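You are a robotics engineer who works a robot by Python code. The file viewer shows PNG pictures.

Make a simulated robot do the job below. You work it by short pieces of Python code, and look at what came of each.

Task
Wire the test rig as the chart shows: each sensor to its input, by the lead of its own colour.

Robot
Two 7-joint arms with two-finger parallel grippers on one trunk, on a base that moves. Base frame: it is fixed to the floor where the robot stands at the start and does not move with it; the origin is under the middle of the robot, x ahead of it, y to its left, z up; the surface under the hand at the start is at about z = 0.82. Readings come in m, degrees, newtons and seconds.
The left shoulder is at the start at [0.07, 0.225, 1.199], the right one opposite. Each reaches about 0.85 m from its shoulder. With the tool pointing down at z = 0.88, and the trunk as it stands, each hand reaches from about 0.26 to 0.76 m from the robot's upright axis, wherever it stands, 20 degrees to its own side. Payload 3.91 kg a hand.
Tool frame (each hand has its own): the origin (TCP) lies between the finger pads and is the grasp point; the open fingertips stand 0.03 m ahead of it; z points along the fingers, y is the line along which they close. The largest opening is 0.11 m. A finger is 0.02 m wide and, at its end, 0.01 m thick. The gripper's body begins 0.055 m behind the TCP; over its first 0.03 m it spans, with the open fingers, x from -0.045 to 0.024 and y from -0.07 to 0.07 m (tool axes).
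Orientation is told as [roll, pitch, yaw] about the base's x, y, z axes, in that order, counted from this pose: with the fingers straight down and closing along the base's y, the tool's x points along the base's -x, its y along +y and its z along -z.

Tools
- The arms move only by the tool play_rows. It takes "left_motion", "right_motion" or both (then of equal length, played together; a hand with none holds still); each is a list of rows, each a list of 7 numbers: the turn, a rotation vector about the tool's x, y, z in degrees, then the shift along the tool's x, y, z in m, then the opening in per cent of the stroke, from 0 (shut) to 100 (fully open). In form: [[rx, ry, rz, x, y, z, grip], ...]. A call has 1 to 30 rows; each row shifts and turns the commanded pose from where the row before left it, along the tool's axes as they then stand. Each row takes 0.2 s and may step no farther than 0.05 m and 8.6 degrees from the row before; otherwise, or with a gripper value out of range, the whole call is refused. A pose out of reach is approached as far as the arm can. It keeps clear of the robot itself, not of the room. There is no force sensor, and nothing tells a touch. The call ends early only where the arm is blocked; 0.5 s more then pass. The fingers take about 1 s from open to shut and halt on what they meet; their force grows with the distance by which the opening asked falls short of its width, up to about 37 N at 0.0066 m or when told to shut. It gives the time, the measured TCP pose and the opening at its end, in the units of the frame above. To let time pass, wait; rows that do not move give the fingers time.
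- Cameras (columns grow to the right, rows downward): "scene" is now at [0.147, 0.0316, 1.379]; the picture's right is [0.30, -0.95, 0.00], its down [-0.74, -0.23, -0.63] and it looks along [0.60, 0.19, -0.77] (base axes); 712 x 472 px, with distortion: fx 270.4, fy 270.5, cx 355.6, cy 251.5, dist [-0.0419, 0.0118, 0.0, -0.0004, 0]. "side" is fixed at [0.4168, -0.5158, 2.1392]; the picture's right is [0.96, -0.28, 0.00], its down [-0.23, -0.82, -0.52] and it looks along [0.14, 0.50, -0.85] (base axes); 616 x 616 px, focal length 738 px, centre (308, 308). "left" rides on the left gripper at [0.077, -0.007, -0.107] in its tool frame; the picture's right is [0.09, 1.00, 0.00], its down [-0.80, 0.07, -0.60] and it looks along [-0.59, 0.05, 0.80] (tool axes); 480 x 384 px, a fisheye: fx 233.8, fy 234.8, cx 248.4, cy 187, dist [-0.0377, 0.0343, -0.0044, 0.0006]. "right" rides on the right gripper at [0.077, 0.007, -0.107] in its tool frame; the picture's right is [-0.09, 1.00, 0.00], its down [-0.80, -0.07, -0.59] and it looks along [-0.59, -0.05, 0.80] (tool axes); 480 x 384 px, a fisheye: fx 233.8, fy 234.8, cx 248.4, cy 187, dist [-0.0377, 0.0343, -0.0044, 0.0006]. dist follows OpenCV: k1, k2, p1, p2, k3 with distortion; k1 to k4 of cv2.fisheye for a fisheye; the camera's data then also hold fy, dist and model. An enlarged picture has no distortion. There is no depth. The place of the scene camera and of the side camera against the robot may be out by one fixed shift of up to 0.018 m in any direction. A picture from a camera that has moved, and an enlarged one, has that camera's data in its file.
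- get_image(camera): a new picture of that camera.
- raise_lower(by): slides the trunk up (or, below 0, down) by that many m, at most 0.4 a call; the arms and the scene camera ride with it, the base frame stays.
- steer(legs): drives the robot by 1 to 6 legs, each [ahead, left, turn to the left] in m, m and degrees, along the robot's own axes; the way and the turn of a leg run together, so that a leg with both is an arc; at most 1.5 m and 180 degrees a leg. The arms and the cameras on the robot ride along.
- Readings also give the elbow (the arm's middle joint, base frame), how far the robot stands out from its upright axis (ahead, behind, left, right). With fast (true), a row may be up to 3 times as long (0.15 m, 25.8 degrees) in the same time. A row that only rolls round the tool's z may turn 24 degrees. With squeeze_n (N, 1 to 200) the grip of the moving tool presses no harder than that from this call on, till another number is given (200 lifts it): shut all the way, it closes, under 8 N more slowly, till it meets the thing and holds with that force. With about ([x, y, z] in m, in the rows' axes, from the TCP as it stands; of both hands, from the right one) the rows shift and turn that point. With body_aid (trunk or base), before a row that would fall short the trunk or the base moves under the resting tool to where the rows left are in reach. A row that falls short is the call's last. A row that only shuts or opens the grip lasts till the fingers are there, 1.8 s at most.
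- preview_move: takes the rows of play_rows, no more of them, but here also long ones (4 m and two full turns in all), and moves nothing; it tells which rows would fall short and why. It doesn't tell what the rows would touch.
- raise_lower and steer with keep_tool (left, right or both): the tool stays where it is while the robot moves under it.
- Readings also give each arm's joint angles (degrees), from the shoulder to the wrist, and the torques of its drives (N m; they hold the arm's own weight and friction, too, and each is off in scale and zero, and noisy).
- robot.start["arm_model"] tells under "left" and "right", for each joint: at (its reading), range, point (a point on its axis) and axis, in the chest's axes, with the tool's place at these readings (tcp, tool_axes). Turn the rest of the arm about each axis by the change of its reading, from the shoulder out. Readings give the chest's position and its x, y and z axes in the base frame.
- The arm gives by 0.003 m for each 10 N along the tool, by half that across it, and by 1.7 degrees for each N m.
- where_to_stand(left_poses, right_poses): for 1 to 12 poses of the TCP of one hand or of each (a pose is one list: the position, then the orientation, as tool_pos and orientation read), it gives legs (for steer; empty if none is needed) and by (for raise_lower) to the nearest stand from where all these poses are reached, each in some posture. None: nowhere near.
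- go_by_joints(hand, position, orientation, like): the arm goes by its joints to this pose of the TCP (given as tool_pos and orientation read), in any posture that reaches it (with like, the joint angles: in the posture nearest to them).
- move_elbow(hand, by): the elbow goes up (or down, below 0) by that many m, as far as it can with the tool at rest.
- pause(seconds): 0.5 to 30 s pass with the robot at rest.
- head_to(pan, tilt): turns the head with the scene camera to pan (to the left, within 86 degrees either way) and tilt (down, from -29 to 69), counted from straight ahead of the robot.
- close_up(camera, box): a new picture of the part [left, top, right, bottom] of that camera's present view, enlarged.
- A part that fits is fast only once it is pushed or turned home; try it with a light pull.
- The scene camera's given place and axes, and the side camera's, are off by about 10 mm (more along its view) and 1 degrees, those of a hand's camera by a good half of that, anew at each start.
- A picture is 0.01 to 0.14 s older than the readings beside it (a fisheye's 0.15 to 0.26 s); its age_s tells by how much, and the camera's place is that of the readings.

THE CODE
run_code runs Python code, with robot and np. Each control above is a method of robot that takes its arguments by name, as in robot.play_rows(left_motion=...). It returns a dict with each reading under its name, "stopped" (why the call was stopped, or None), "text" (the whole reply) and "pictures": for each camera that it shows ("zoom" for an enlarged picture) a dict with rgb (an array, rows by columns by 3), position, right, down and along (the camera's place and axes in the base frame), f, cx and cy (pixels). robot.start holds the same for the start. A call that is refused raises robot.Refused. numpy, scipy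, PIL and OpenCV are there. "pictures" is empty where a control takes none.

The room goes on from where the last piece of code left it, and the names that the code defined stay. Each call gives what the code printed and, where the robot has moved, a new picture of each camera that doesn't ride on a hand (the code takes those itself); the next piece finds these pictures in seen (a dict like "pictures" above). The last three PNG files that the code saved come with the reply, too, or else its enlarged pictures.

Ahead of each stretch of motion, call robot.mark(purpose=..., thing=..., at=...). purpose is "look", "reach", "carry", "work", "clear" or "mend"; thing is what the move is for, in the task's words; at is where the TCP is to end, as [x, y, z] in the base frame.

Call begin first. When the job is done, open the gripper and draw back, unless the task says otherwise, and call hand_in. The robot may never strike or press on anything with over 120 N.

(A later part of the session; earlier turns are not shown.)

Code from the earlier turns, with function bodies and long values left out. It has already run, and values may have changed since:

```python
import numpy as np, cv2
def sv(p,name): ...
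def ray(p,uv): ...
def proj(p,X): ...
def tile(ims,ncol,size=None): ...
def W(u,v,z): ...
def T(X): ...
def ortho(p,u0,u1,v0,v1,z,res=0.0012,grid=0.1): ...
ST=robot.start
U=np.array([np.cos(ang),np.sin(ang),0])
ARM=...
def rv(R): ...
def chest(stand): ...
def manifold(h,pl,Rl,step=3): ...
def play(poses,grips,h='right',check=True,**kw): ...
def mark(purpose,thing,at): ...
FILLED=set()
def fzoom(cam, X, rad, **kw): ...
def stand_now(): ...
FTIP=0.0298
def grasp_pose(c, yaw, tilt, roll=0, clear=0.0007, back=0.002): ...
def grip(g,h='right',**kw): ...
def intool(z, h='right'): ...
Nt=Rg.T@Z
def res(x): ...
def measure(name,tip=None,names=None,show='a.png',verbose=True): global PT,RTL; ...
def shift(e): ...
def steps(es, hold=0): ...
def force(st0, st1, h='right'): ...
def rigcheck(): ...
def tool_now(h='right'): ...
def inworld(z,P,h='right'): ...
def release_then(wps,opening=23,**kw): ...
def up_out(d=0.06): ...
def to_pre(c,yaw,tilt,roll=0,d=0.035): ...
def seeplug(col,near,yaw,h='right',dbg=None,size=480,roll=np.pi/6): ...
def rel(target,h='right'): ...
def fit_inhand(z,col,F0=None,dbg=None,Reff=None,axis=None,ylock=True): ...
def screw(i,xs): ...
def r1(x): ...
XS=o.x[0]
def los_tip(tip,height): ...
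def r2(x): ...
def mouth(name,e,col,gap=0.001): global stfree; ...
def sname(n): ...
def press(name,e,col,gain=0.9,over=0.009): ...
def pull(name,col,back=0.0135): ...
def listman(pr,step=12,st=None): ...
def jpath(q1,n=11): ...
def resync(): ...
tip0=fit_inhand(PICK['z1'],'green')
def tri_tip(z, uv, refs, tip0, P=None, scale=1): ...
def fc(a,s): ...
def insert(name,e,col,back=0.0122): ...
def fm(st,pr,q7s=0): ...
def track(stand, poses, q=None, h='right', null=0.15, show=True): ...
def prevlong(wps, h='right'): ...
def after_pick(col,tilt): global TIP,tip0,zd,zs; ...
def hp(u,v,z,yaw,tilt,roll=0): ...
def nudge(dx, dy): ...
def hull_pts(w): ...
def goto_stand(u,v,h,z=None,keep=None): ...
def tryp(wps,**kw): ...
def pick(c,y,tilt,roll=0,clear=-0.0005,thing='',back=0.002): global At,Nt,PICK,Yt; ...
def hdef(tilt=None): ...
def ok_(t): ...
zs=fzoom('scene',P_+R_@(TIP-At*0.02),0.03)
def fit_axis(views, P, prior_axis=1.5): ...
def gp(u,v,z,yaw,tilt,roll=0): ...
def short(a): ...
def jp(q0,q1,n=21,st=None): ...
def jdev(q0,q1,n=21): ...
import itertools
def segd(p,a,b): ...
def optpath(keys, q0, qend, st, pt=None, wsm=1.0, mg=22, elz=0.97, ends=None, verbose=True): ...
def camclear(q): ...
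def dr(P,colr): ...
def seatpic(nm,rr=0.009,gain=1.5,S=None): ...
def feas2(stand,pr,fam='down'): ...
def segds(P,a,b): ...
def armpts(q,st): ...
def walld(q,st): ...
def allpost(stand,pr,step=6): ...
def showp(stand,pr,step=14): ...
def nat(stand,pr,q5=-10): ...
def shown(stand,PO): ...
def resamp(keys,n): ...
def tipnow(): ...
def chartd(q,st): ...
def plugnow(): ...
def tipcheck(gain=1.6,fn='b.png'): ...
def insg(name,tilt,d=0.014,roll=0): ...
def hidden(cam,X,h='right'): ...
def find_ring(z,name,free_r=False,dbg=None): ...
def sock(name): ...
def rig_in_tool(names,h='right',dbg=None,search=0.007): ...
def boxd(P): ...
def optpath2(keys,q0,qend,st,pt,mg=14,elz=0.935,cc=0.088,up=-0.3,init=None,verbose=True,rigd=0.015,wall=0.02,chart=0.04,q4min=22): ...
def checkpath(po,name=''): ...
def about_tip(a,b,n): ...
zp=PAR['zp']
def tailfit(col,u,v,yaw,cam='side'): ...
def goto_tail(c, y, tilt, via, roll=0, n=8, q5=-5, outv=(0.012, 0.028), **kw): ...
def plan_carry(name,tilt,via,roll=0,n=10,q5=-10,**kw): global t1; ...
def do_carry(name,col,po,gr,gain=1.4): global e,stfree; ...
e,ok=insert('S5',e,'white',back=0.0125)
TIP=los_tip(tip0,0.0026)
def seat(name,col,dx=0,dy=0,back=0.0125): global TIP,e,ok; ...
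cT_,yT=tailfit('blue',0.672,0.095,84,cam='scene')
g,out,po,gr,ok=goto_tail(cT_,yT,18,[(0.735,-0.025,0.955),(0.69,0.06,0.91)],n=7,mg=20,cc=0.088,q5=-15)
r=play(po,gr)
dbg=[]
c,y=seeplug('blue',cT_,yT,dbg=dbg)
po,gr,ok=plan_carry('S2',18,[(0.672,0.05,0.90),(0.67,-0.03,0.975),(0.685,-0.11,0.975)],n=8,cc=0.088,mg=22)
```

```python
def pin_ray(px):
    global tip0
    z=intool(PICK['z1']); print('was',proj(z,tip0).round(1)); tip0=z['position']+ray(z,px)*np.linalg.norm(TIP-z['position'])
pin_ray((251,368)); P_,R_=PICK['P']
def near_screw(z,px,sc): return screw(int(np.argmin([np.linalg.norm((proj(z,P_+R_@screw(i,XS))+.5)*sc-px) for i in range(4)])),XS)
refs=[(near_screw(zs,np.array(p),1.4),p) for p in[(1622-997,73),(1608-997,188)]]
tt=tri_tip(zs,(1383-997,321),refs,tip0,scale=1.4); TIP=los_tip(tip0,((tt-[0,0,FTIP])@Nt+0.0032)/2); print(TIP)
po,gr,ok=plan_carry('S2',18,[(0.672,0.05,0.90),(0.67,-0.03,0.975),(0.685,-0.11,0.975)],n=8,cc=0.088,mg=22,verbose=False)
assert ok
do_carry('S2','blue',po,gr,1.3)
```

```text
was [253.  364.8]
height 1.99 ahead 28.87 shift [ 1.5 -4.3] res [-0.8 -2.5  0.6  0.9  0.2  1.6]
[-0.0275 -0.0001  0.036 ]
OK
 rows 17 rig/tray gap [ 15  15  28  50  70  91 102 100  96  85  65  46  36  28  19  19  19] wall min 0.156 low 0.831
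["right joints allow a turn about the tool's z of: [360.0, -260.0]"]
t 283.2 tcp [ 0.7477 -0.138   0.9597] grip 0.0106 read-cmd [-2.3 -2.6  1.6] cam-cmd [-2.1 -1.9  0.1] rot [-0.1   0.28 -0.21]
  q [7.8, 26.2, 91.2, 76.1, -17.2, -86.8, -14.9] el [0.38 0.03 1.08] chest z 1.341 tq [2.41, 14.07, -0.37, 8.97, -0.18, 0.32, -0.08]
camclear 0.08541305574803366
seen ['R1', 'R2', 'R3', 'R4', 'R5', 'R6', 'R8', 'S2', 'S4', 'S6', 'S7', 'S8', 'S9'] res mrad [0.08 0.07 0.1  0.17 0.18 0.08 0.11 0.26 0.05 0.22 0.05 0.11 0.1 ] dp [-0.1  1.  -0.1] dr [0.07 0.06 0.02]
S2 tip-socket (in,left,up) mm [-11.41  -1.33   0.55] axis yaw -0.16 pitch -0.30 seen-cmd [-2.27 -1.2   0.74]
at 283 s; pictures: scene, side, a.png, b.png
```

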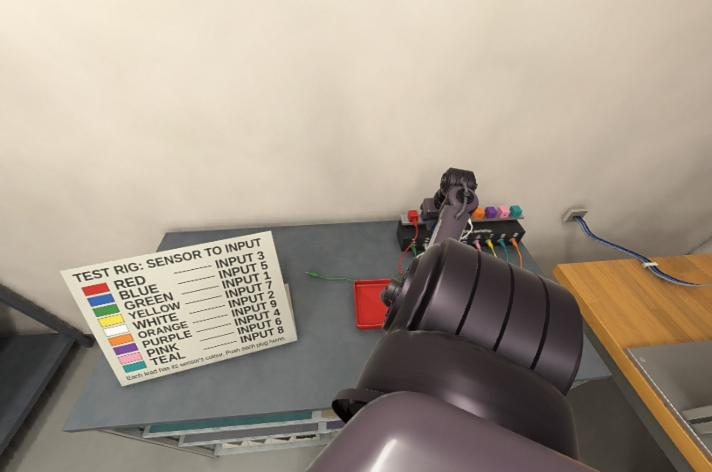

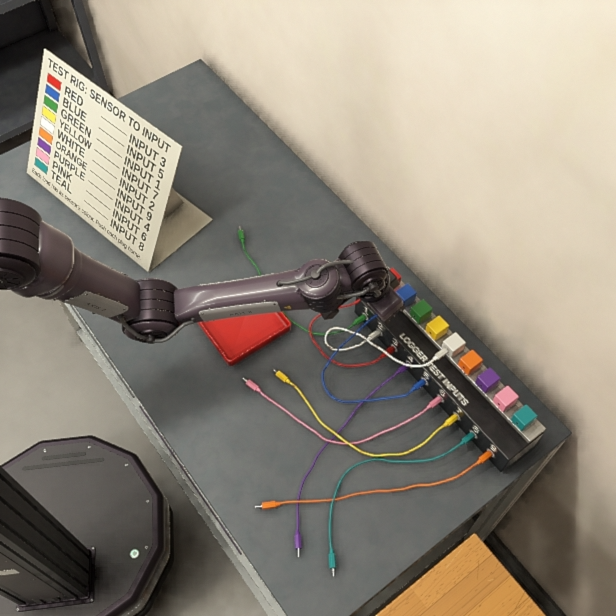

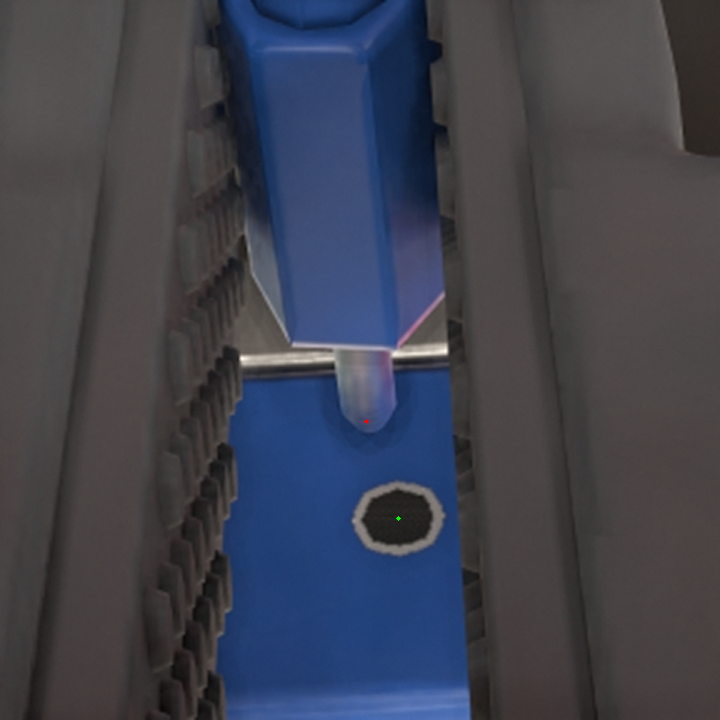

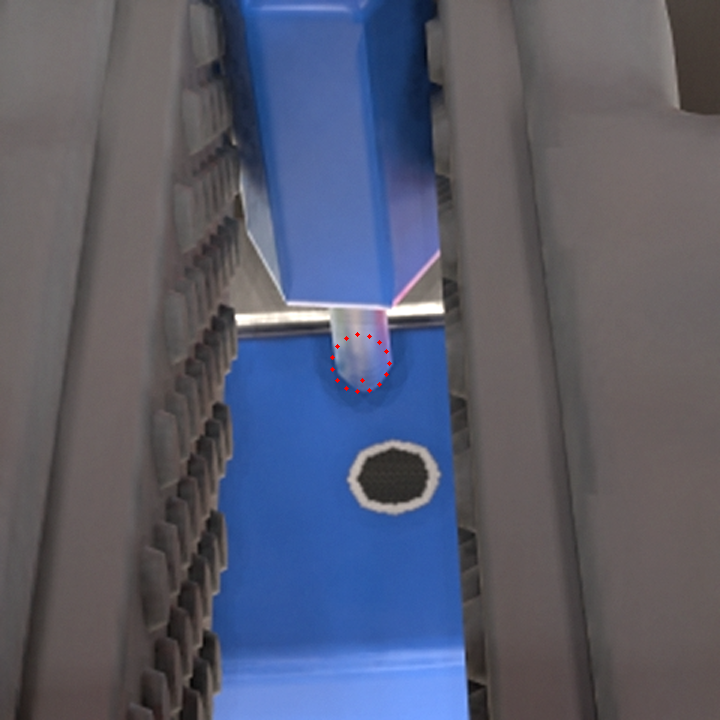

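```python
seat('S2','blue',2,0)
```

```text
S2 tip-socket (in,left,up) mm [-11.39  -1.22   0.54] axis yaw -0.15 pitch -0.30 seen-cmd [-2.26 -1.22  0.73]
["right joints allow a turn about the tool's z of: [360.0, -260.0]"]
t 284.0 tcp [ 0.7582 -0.1382  0.9601] grip 0.0106 read-cmd [-2.1 -4.   2.5] cam-cmd [-2.5 -1.8  0.7] rot [-0.21  0.22 -0.16]
  q [7.8, 28.1, 90.1, 73.4, -16.6, -85.8, -14.5] el [0.39 0.03 1.09] chest z 1.341 tq [2.43, 14.7, -0.67, 8.69, -0.05, 0.33, 0.0]
seen ['R1', 'R2', 'R3', 'R4', 'R5', 'R6', 'R8', 'S3', 'S4', 'S6', 'S7', 'S8', 'S9'] res mrad [0.14 0.07 0.17 0.15 0.22 0.08 0.06 0.11 0.09 0.03 0.22 0.14 0.08] dp [-1.   0.9 -0.8] dr [0.09 0.05 0.05]
S2 tip-socket (in,left,up) mm [-2.01 -0.72  0.13] axis yaw -0.09 pitch -0.26 seen-cmd [-3.29 -1.97  0.84]
["right joints allow a turn about the tool's z of: [360.0, -260.0]"]
t 285.3 tcp [ 0.7651 -0.1361  0.9589] grip 0.0106 read-cmd [-3.2 -2.6  1.4] cam-cmd [-2.9 -3.3  1. ] rot [-0.23  0.43 -0.27]
  q [7.7, 29.4, 89.2, 71.2, -16.0, -85.2, -14.1] el [0.39 0.02 1.09] chest z 1.3407 tq [3.51, 15.92, -1.1, 9.18, -0.3, 0.93, -0.14]
S2 tip-socket (in,left,up) mm [ 4.75 -0.02  0.25] axis yaw -0.20 pitch -0.48 seen-cmd [-4.45 -1.85  1.22]
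force [3.  1.  0.8]
["right joints allow a turn about the tool's z of: [360.0, -260.0]"]
t 286.5 tcp [ 0.7735 -0.1365  0.9589] grip 0.0106 read-cmd [-11.8  -3.1   1.4] cam-cmd [-11.5  -1.4   1.9] rot [-0.01  1.35 -0.32]
  q [7.7, 32.1, 87.6, 66.9, -15.0, -84.4, -13.6] el [0.4  0.02 1.1 ] chest z 1.3404 tq [5.61, 20.77, -3.13, 10.13, -0.68, 3.82, -0.04]
S2 tip-socket (in,left,up) mm [13.86  0.02  0.18] axis yaw -0.33 pitch -1.22 seen-cmd [-11.99  -1.76   1.62]
force [17.8  0.9 -1.1]
["right joints allow a turn about the tool's z of: [360.0, -260.0]"]
t 287.6 tcp [ 0.7734 -0.1361  0.9583] grip 0.0106 read-cmd [ 0.6 -2.6  0.8] cam-cmd [-0.  -1.1  0.9] rot [-0.25  0.01 -0.23]
  q [7.8, 30.3, 88.7, 70.0, -15.7, -84.3, -14.0] el [0.4  0.02 1.09] chest z 1.34 tq [2.69, 13.75, -0.3, 8.59, -0.31, -0.32, -0.05]
S2 tip-socket (in,left,up) mm [13.83  0.08  0.34] axis yaw -0.20 pitch -0.08 seen-cmd [-0.05 -1.69  1.05]
force [-3.2  1.9  1.2]
HOLDS
at 288 s; pictures: scene, side, a.png
```

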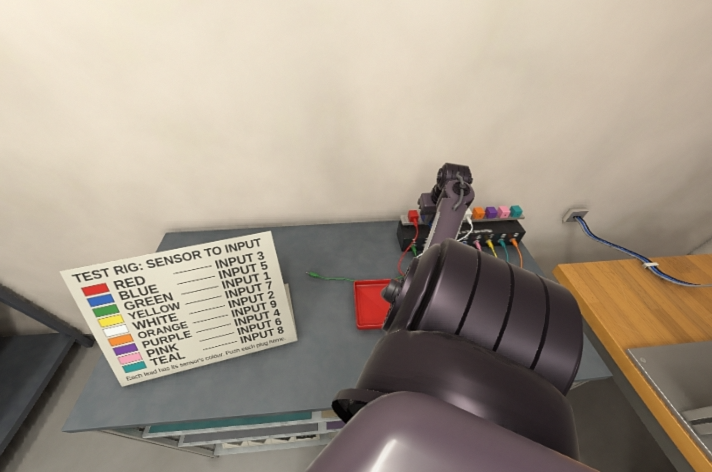

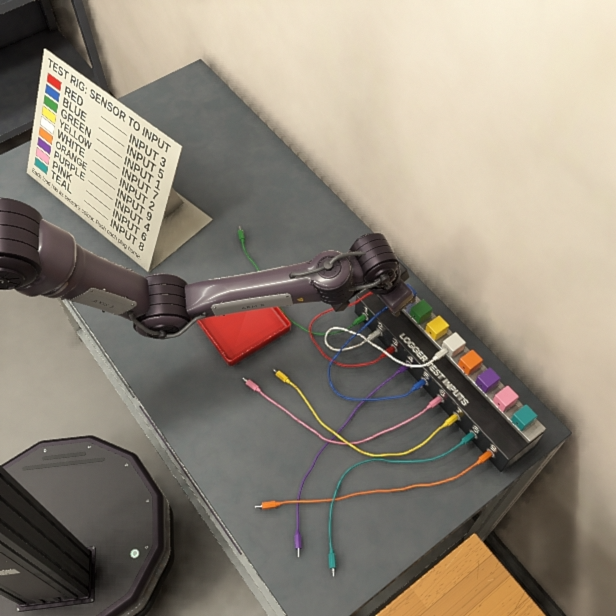

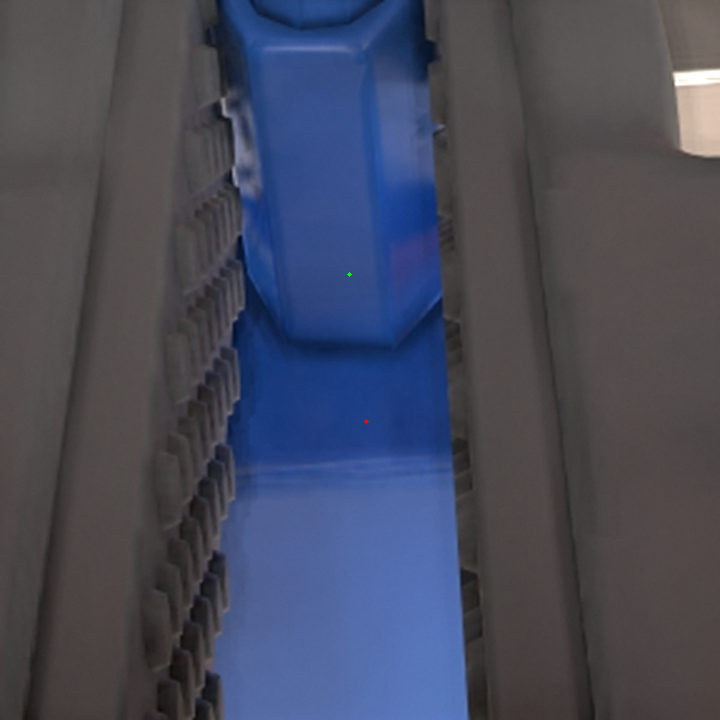

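```python
cT_,yT=tailfit('green',0.68,0.245,62)
g,out,po,gr,ok=goto_tail(cT_,yT,18,[(0.75,-0.07,0.965),(0.725,0.04,0.945),(0.69,0.17,0.895)],n=9,mg=20,cc=0.088,q5=-15,chart=0.06)
assert ok
mark('clear','blue plug in the blue sensor',out[0]); grip(23)
mark('reach','green lead, loose end',g[0]); r=play(po,gr); assert not r['stopped']; print('chart',chartd(ST['right_joint angles'],stand_now()))
dbg=[]; c,y=seeplug('green',cT_,yT,dbg=dbg); sv(tile(dbg,1),'a.png')
```

```text
green side [0.6795 0.2436 0.8263] yaw 66.0 fit 0.19
[ 0.76  -0.095  0.961] [  8.  20.  85.  89. -17. -87. -23.] plug [0.97 0.22 0.06] fing [ 0.39 -0.04 -0.92] elz 1.07 cam 0.088
[ 0.747 -0.055  0.962] [  9.  14.  82.  95. -17. -87. -29.] plug [0.93 0.37 0.06] fing [ 0.41 -0.03 -0.91] elz 1.06 cam 0.089
[ 0.738 -0.015  0.955] [ 10.  10.  79.  98. -17. -88. -33.] plug [0.88 0.48 0.05] fing [ 0.4   0.01 -0.92] elz 1.05 cam 0.091
[0.728 0.025 0.948] [ 11.   7.  76. 100. -17. -89. -36.] plug [0.82 0.57 0.03] fing [ 0.37  0.05 -0.93] elz 1.05 cam 0.091
[0.719 0.063 0.936] [ 12.   5.  73. 100. -17. -90. -39.] plug [0.76 0.65 0.01] fing [ 0.34  0.1  -0.94] elz 1.05 cam 0.092
[0.709 0.101 0.922] [ 13.   2.  70.  99. -17. -90. -41.] plug [ 0.69  0.72 -0.01] fing [ 0.29  0.14 -0.95] elz 1.05 cam 0.093
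[0.698 0.139 0.907] [ 14.   1.  67.  97. -17. -90. -44.] plug [ 0.62  0.78 -0.01] fing [ 0.25  0.18 -0.95] elz 1.05 cam 0.094
[0.689 0.177 0.892] [ 15.  -1.  65.  95. -16. -90. -46.] plug [ 0.55  0.84 -0.01] fing [ 0.2   0.22 -0.95] elz 1.05 cam 0.096
[0.683 0.215 0.877] [ 16.  -1.  62.  91. -16. -88. -49.] plug [ 0.47  0.88 -0.  ] fing [ 0.16  0.26 -0.95] elz 1.05 cam 0.099
OK
 rows 14 rig/tray gap [  1  14  21  27  33  51  88  99  81  70  81  99 103  96] wall min 0.138 low 0.850
t 288.8 tcp [ 0.7707 -0.1365  0.9579] grip 0.0256 read-cmd [-2.1 -3.1  0.4] cam-cmd [-2.5 -0.9  0.6] rot [-0.33  0.12 -0.22]
  q [7.7, 30.1, 88.8, 70.2, -15.7, -84.4, -14.0] el [0.39 0.02 1.09] chest z 1.3399 tq [2.59, 15.1, -0.79, 9.56, -0.11, 0.22, -0.03]
["right joints allow a turn about the tool's z of: [360.0, -240.0]"]
t 292.6 tcp [0.6739 0.2286 0.8827] grip 0.0256 read-cmd [-1.1 -4.8  0.8] cam-cmd [-0.8 -2.4  0.2] rot [-0.18  0.16 -0.27]
  q [16.8, 1.7, 63.6, 83.8, -36.7, -85.8, -32.6] el [0.3  0.15 1.06] chest z 1.3401 tq [8.49, 7.5, -2.1, 7.87, -0.21, 0.29, -0.04]
chart 0.08527253317491598
plug [0.681  0.2418 0.8263] yaw 65.9 fit 0.14 off [ 1.4 -1.9  0. ]
at 293 s; pictures: scene, side, a.png
```

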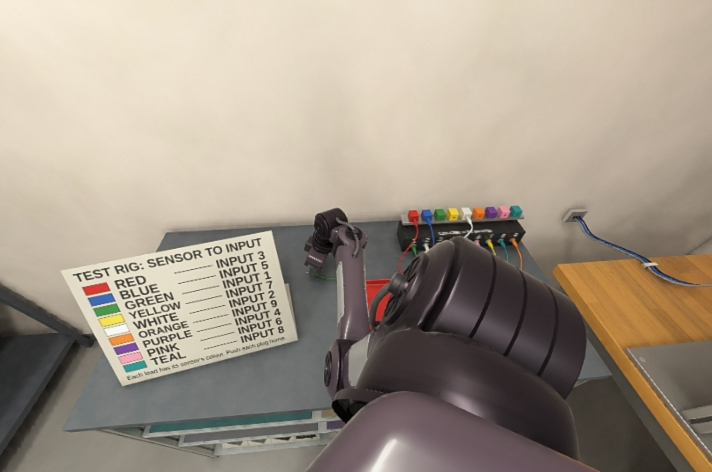

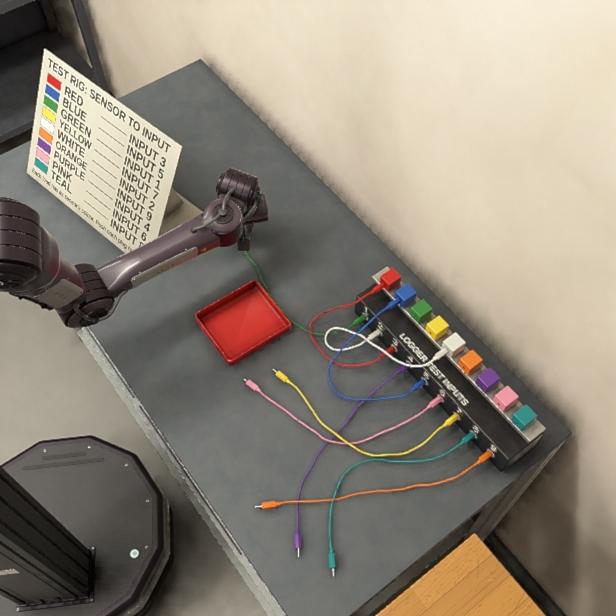

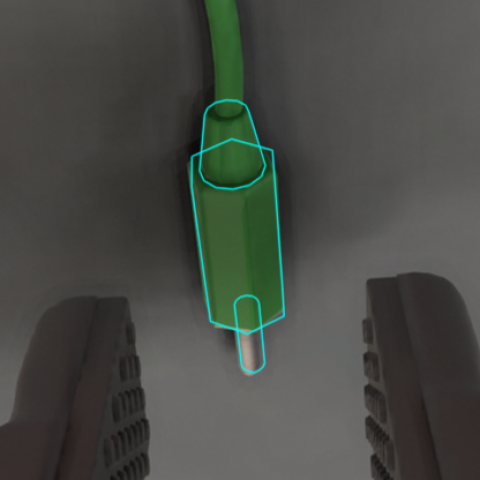

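```python
pick(c,y,18,0,clear=-0.0003,thing='green lead, loose end',back=0.002); after_pick('green',18); print(PICK['w'],TIP,(TIP-[0,0,FTIP])@Nt, proj(intool(PICK['z1']),tip0))
po,gr,ok=plan_carry('S3',18,[(0.69,0.19,0.90),(0.705,0.06,0.985),(0.70,-0.06,1.01),(0.705,-0.16,0.985)],n=10,cc=0.089,mg=23)
```

```text
["right joints allow a turn about the tool's z of: [360.0, -240.0]"]
t 293.9 tcp [0.6754 0.2321 0.8515] grip 0.0256 read-cmd [-1.9 -3.   0.3] cam-cmd [-2.2 -2.7  0.8] rot [ 0.02  0.14 -0.27]
  q [13.8, 4.0, 61.0, 78.4, -37.7, -79.0, -29.5] el [0.3  0.13 1.05] chest z 1.3403 tq [8.46, 7.31, -1.75, 8.9, -0.32, 0.35, -0.08]
t 294.6 tcp [0.6755 0.2325 0.8511] grip 0.0103 read-cmd [-1.8 -2.6 -0.1] cam-cmd [-2.1 -2.3  0.3] rot [-0.01  0.16 -0.26]
  q [13.8, 4.0, 60.8, 78.3, -37.6, -78.9, -29.5] el [0.3  0.13 1.05] chest z 1.3403 tq [8.28, 7.45, -1.16, 8.12, -0.2, 0.38, -0.07]
in hand: ahead 37.94 side -0.63 height -4.37 roll -17 rms 0.019
ahead 0.02760523041573883
0.0103 [-0.0273 -0.0002  0.0352] 0.0033237215640879087 [249.7103 370.6219]
[0.687 0.211 0.878] [ 13.   1.  63.  90. -37. -84. -31.] plug [ 0.44  0.9  -0.  ] fing [ 0.21  0.24 -0.95] elz 1.05 cam 0.094
[0.692 0.174 0.91 ] [ 12.   0.  65.  98. -35. -87. -32.] plug [ 0.5   0.87 -0.01] fing [ 0.28  0.19 -0.94] elz 1.05 cam 0.091
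[0.697 0.133 0.937] [ 11.   0.  68. 103. -32. -89. -34.] plug [ 0.57  0.82 -0.01] fing [ 0.33  0.13 -0.93] elz 1.05 cam 0.090
[0.701 0.092 0.964] [ 10.   1.  71. 107. -30. -90. -35.] plug [ 0.64  0.77 -0.  ] fing [ 0.39  0.08 -0.92] elz 1.05 cam 0.089
[0.705 0.049 0.987] [  9.   3.  74. 110. -27. -91. -36.] plug [0.71 0.71 0.01] fing [ 0.43  0.02 -0.9 ] elz 1.05 cam 0.089
[0.702 0.    0.997] [  8.   4.  78. 111. -24. -92. -37.] plug [0.78 0.63 0.01] fing [ 0.44 -0.04 -0.9 ] elz 1.05 cam 0.089
[ 0.701 -0.048  1.007] [  7.   7.  82. 111. -22. -92. -38.] plug [0.84 0.54 0.02] fing [ 0.44 -0.09 -0.89] elz 1.05 cam 0.089
[ 0.702 -0.096  1.001] [  6.  10.  87. 107. -18. -92. -37.] plug [0.91 0.42 0.02] fing [ 0.42 -0.13 -0.9 ] elz 1.05 cam 0.089
[ 0.704 -0.144  0.989] [  5.  15.  91. 100. -15. -91. -36.] plug [0.96 0.29 0.02] fing [ 0.38 -0.14 -0.91] elz 1.06 cam 0.089
[ 0.725 -0.172  0.961] [  5.  21.  94.  87. -12. -89. -32.] plug [0.99 0.14 0.01] fing [ 0.34 -0.09 -0.94] elz 1.07 cam 0.089
OK
 rows 20 rig/tray gap [ 77  97  88  79  83 101 120 117 102  94  94  90  82  64  46  36  27  19  19  19] wall min 0.156 low 0.832
at 295 s; pictures: scene, side, a.png, b.png
```

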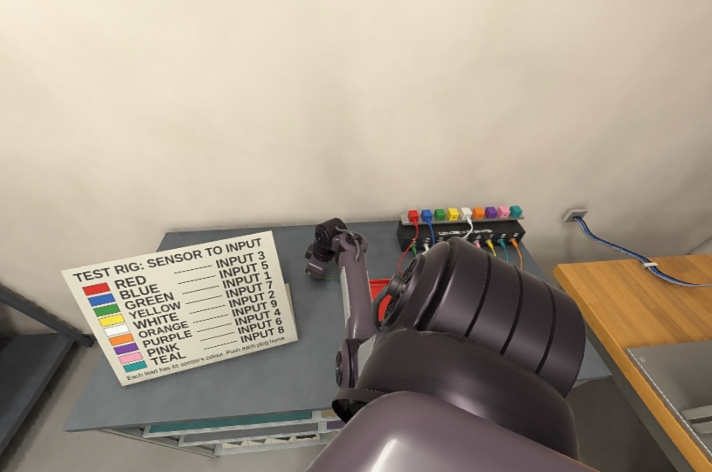

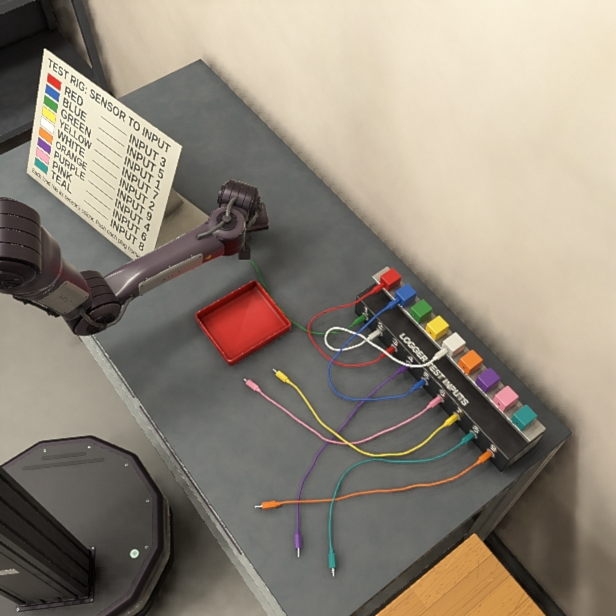

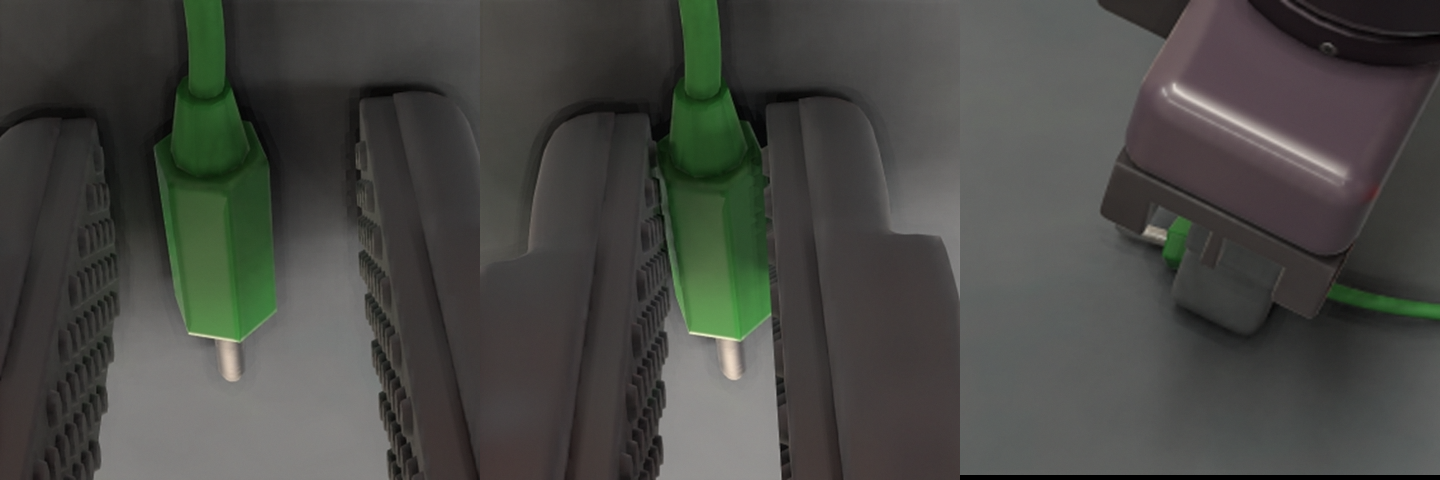

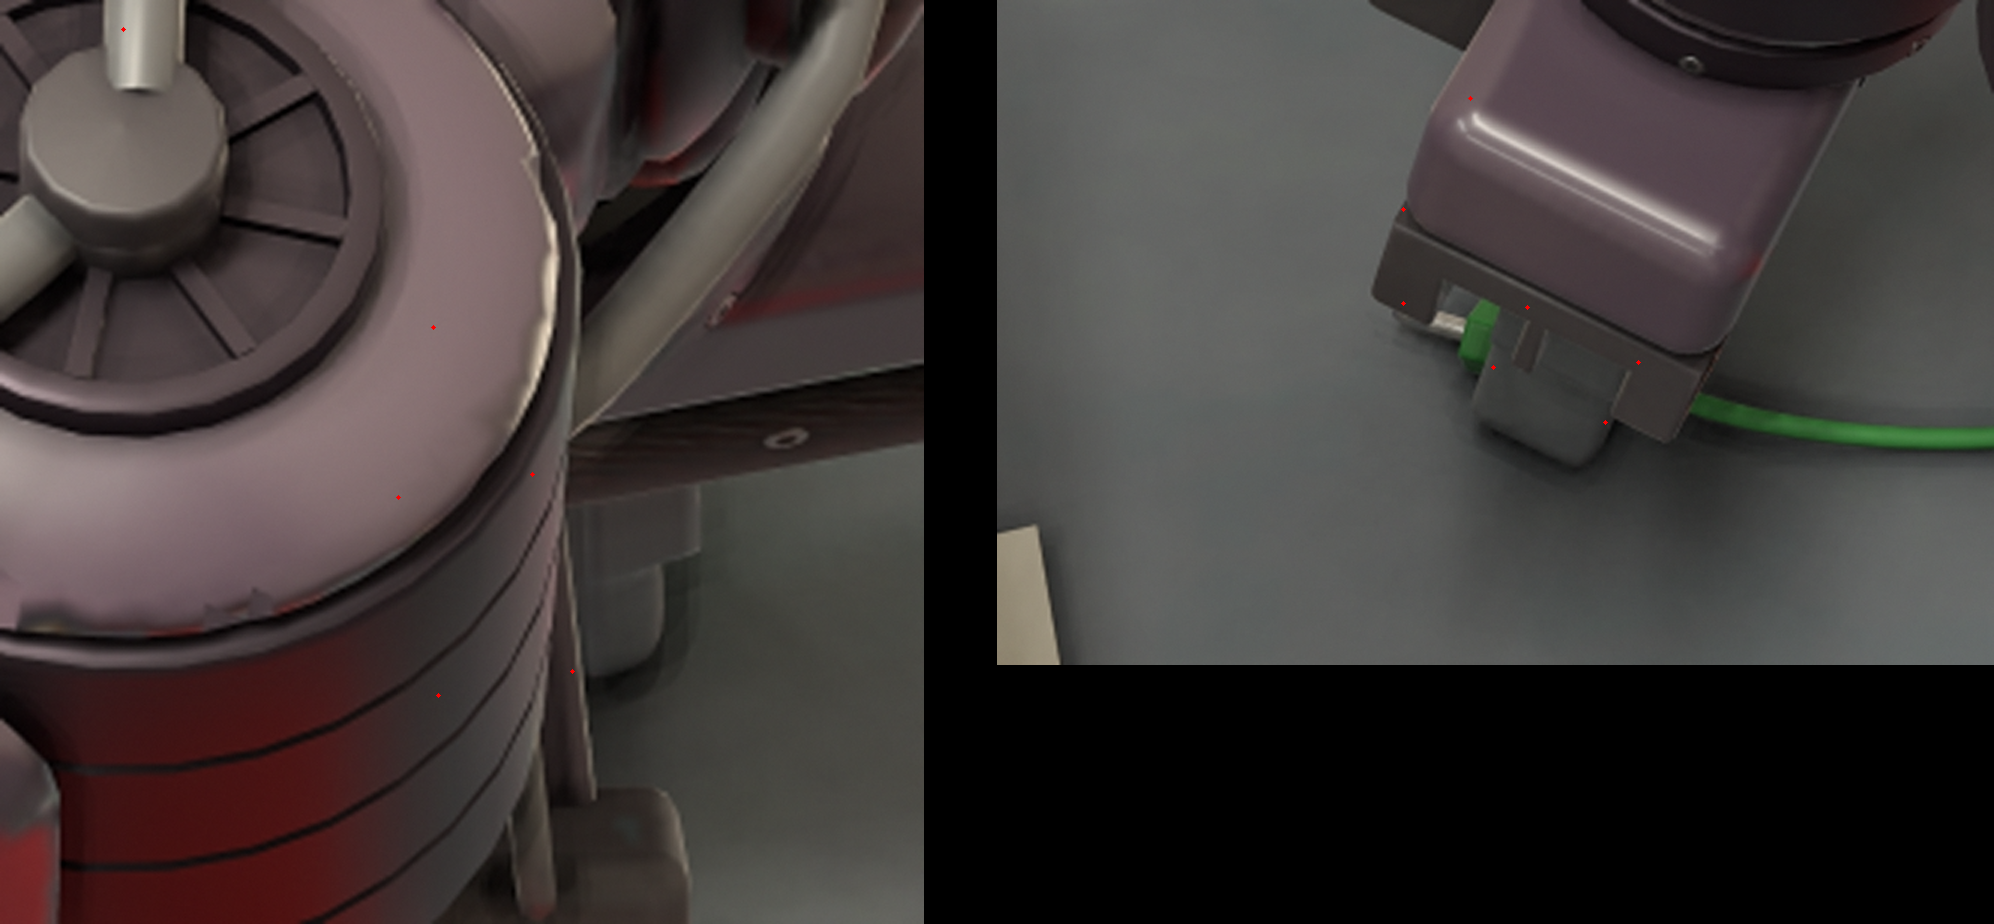

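```python
TIP=los_tip(tip0,0.0028)
po,gr,ok=plan_carry('S3',18,[(0.69,0.19,0.90),(0.705,0.06,0.985),(0.70,-0.06,1.01),(0.705,-0.16,0.985)],n=10,cc=0.089,mg=23,verbose=False)
assert ok
do_carry('S3','green',po,gr,1.3)
```

```text
OK
 rows 20 rig/tray gap [ 77  97  87  79  83 101 120 118 103  95  95  91  82  64  47  37  28  19  19  19] wall min 0.157 low 0.832
["right joints allow a turn about the tool's z of: [360.0, -250.0]"]
t 299.4 tcp [ 0.7484 -0.1839  0.9592] grip 0.0108 read-cmd [-1.3 -3.7  1.3] cam-cmd [-3.  -1.4  0.7] rot [-0.01  0.28  0.08]
  q [5.6, 31.3, 96.9, 69.4, -19.0, -85.4, -18.3] el [0.39 0.01 1.09] chest z 1.3391 tq [1.34, 15.88, -0.88, 8.45, -0.01, 0.23, 0.0]
camclear 0.08797762551886926
seen ['R1', 'R2', 'R3', 'R4', 'R6', 'R8', 'S6', 'S7', 'S8', 'S9'] res mrad [0.17 0.06 0.13 0.1  0.03 0.1  0.11 0.07 0.1  0.04] dp [-0.5  0.1 -1.2] dr [0.07 0.11 0.08]
S3 tip-socket (in,left,up) mm [-11.85  -2.29  -0.46] axis yaw 0.21 pitch -0.40 seen-cmd [-2.67 -2.44 -0.2 ]
at 299 s; pictures: scene, side, a.png, b.png
```

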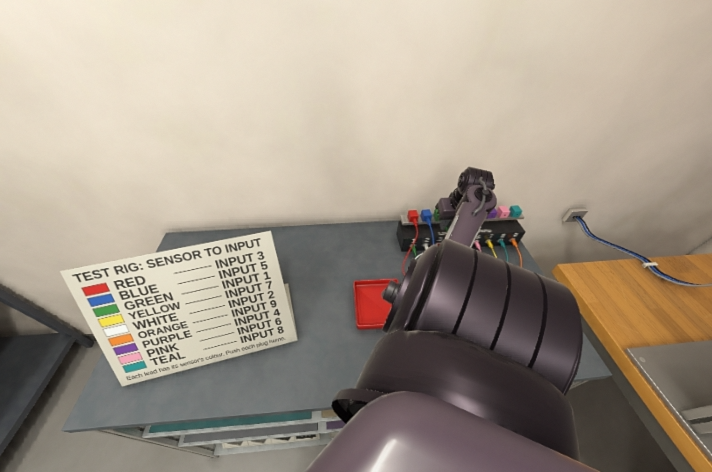

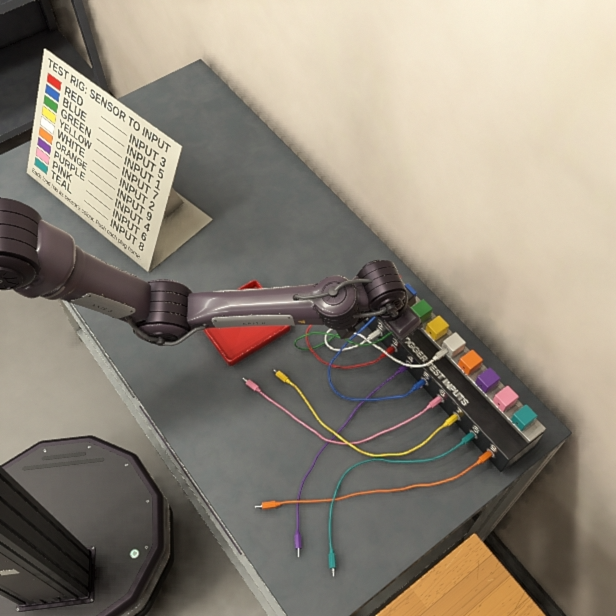

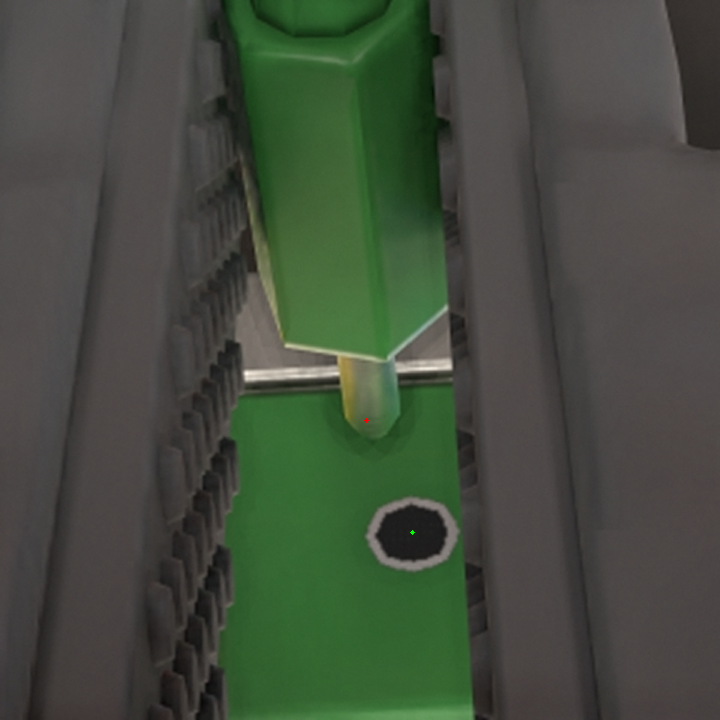

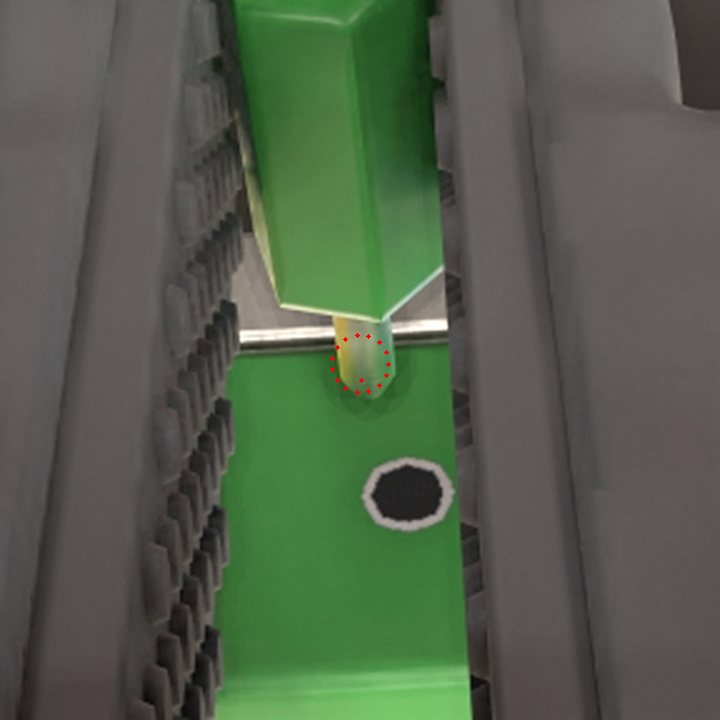

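```python
seat('S3','green',6,5,back=0.013)
```

```text
S3 tip-socket (in,left,up) mm [-11.64  -1.93  -0.2 ] axis yaw 0.21 pitch -0.39 seen-cmd [-2.67 -2.44 -0.2 ]
["right joints allow a turn about the tool's z of: [360.0, -250.0]"]
t 300.3 tcp [ 0.7589 -0.1807  0.9573] grip 0.0108 read-cmd [-1.5 -2.5 -0.8] cam-cmd [-2.6 -3.   0. ] rot [0.01 0.43 0.1 ]
  q [5.6, 32.9, 95.6, 66.8, -18.3, -84.4, -17.8] el [0.4  0.01 1.1 ] chest z 1.3391 tq [0.55, 15.58, -0.98, 8.81, -0.08, 0.42, -0.02]
seen ['R1', 'R2', 'R3', 'R4', 'R5', 'R6', 'R8', 'S4', 'S6', 'S7', 'S8', 'S9'] res mrad [0.1  0.08 0.16 0.21 0.36 0.19 0.09 0.24 0.3  0.09 0.12 0.22] dp [-1.1  1.3  0.3] dr [ 0.04 -0.    0.07]
S3 tip-socket (in,left,up) mm [-1.5   1.01  0.15] axis yaw 0.22 pitch -0.37 seen-cmd [-3.18 -1.42 -0.08]
["right joints allow a turn about the tool's z of: [360.0, -250.0]"]
t 301.6 tcp [ 0.7658 -0.1819  0.9578] grip 0.0108 read-cmd [-2.1 -2.7 -0.2] cam-cmd [-3.2 -1.4 -0.7] rot [-0.02  0.65  0.06]
  q [5.3, 34.5, 94.9, 64.2, -17.6, -83.6, -17.6] el [0.4  0.   1.11] chest z 1.3412 tq [1.52, 16.99, -1.26, 10.0, -0.2, 1.09, 0.02]
S3 tip-socket (in,left,up) mm [ 5.29 -0.07  0.22] axis yaw 0.18 pitch -0.64 seen-cmd [-3.76 -1.59  0.31]
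force [2.7 0.3 1.8]
["right joints allow a turn about the tool's z of: [360.0, -260.0]"]
t 302.9 tcp [ 0.7746 -0.1829  0.9585] grip 0.0108 read-cmd [-10.2  -3.8   0.5] cam-cmd [-10.4  -1.5   1.3] rot [0.24 1.72 0.11]
  q [5.1, 37.6, 93.5, 59.2, -16.5, -82.8, -17.3] el [ 0.41 -0.01  1.12] chest z 1.3404 tq [4.02, 23.88, -2.14, 11.87, -0.41, 4.42, -0.01]
S3 tip-socket (in,left,up) mm [13.86 -0.04 -0.03] axis yaw 0.12 pitch -1.53 seen-cmd [-11.79  -1.61   0.64]
force [18.9 -2.4  1.1]
["right joints allow a turn about the tool's z of: [360.0, -250.0]"]
t 303.9 tcp [ 0.7736 -0.1813  0.9574] grip 0.0108 read-cmd [ 1.7 -2.2 -0.6] cam-cmd [ 0.1 -2.  -0.6] rot [-0.21 -0.03  0.03]
  q [5.4, 35.0, 94.6, 63.6, -17.4, -82.6, -17.5] el [ 0.4  -0.    1.11] chest z 1.3398 tq [0.84, 14.16, -0.25, 8.64, -0.18, -0.82, -0.12]
S3 tip-socket (in,left,up) mm [13.72  0.05  0.19] axis yaw 0.13 pitch -0.01 seen-cmd [ 0.38 -1.34 -0.13]
force [-6.2  2.5  2.2]
HOLDS
at 304 s; pictures: scene, side, a.png
```

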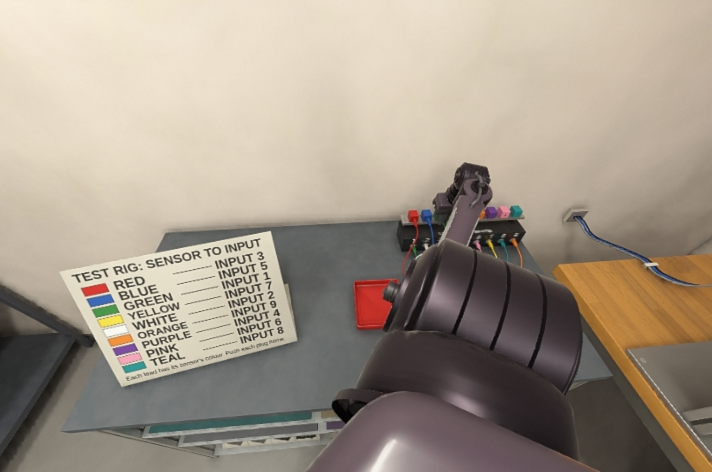

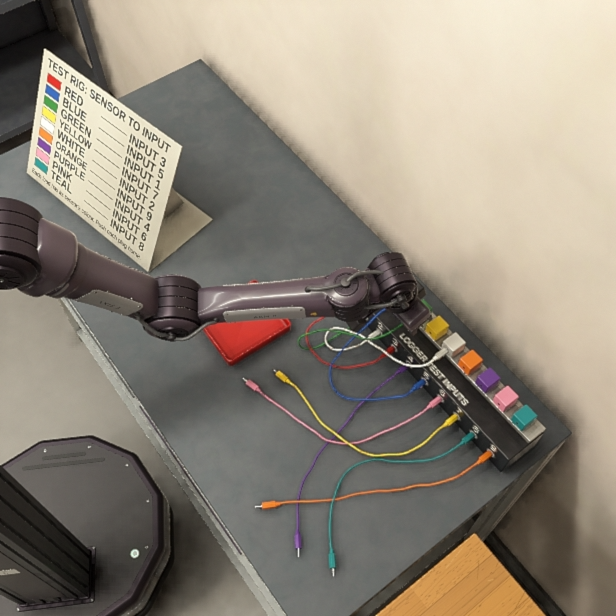

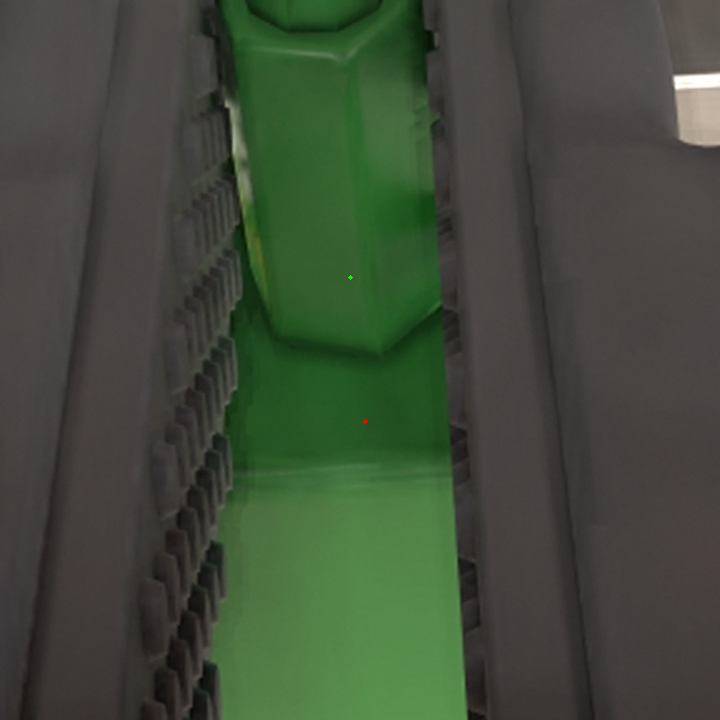

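```python
TL={}
for col,(u,v,yw) in dict(yellow=(0.55,-0.085,100),pink=(0.492,-0.068,105),orange=(0.385,-0.277,155),purple=(0.385,-0.365,245),teal=(0.415,-0.425,210)).items():
    TL[col]=tailfit(col,u,v,yw)
z=fzoom('side',W(0.55,-0.27,zp),0.3); sv(ortho(z,0.28,0.88,-0.54,0.02,zp,res=0.0005,grid=0.1),'a.png')
SN=dict(yellow='S4',pink='S8',orange='S6',purple='S7',teal='S9')
def best(stand,pr,fam):
    c_,Rc=chest(stand); Q,el=manifold('right',Rc.T@(pr[0]-c_),Rc.T@pr[1],step=6); m=ARM['right']
    if len(Q)==0: return -9,None
    el=T(el@Rc.T+c_); mar=np.degrees(np.minimum(Q-m['lo'],m['hi']-Q)); mar[:,3]=np.minimum(mar[:,3],np.degrees(Q[:,3])-15); mar=mar.min(1); D=np.degrees(Q)
    if fam=='down': mar[(D[:,5]>-30)|(np.abs(D[:,4])>45)|(D[:,1]>95)]=-5
    else: mar[(D[:,5]<-30)|(np.abs(D[:,4])>55)|(D[:,2]>0)]=-5
    mar[el[:,2]<0.95]=-5
    k=mar.argmax(); return mar[k],D[k].round(0).astype(int)
PP={}
for col in TL: PP[col]=grasp_pose(*TL[col],18,0); PP[SN[col]]=insg(SN[col],18,0.02)
out_=[]
for v_,h_,z_ in itertools.product([0.13,0.05,-0.03,-0.1],[15,30,45,60],[1.3,1.36,1.42]):
    s=(0.003,v_,h_,z_)
    for fam in('down','up'):
        r_=[best(s,p,fam)[0] for p in PP.values()]; out_.append((min(r_),s,fam,np.round(r_).astype(int)))
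out_.sort(key=lambda a:-a[0]); print(list(PP))
for fam in('down','up'):
    for a in [a for a in out_ if a[2]==fam][:6]: print('%.0f'%a[0],*a[1:])
```

```text
yellow side [ 0.55   -0.0891  0.8263] yaw 103.4 fit 0.30
pink side [ 0.4926 -0.0698  0.8263] yaw 104.8 fit 0.17
orange side [ 0.383  -0.2806  0.8263] yaw 151.1 fit 0.16
purple side [ 0.3874 -0.3623  0.8263] yaw 235.9 fit 0.23
teal side [ 0.4146 -0.4238  0.8263] yaw 236.0 fit 0.25
['yellow', 'S4', 'pink', 'S8', 'orange', 'S6', 'purple', 'S7', 'teal', 'S9']
10 (0.003, -0.1, 15, 1.36) down [15 23 10 20 10 26 15 24 17 13]
7 (0.003, -0.1, 30, 1.42) down [20 36 14 28  7 35 27 32 29 20]
7 (0.003, -0.03, 30, 1.36) down [13 41  7 30  7 40 22 37 23 20]
7 (0.003, -0.1, 45, 1.42) down [15 46  9 37  7 45 17 42 22 29]
6 (0.003, -0.03, 60, 1.36) down [15 36  6 32  9 40  7 38 18 16]
6 (0.003, -0.1, 30, 1.36) down [12 41  6 39  6 41 19 40 20 34]
33 (0.003, -0.1, 45, 1.36) up [43 35 44 41 35 36 33 36 40 35]
28 (0.003, -0.03, 45, 1.3) up [38 31 32 42 30 44 28 45 36 34]
26 (0.003, -0.1, 45, 1.42) up [53 43 52 33 46 41 42 37 48 26]
25 (0.003, -0.1, 60, 1.36) up [47 38 38 37 35 43 33 39 42 25]
24 (0.003, -0.1, 60, 1.3) up [37 37 28 36 26 37 24 35 32 37]
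21 (0.003, -0.03, 45, 1.36) up [46 33 43 30 39 39 37 38 46 21]
at 304 s; pictures: a.png
```

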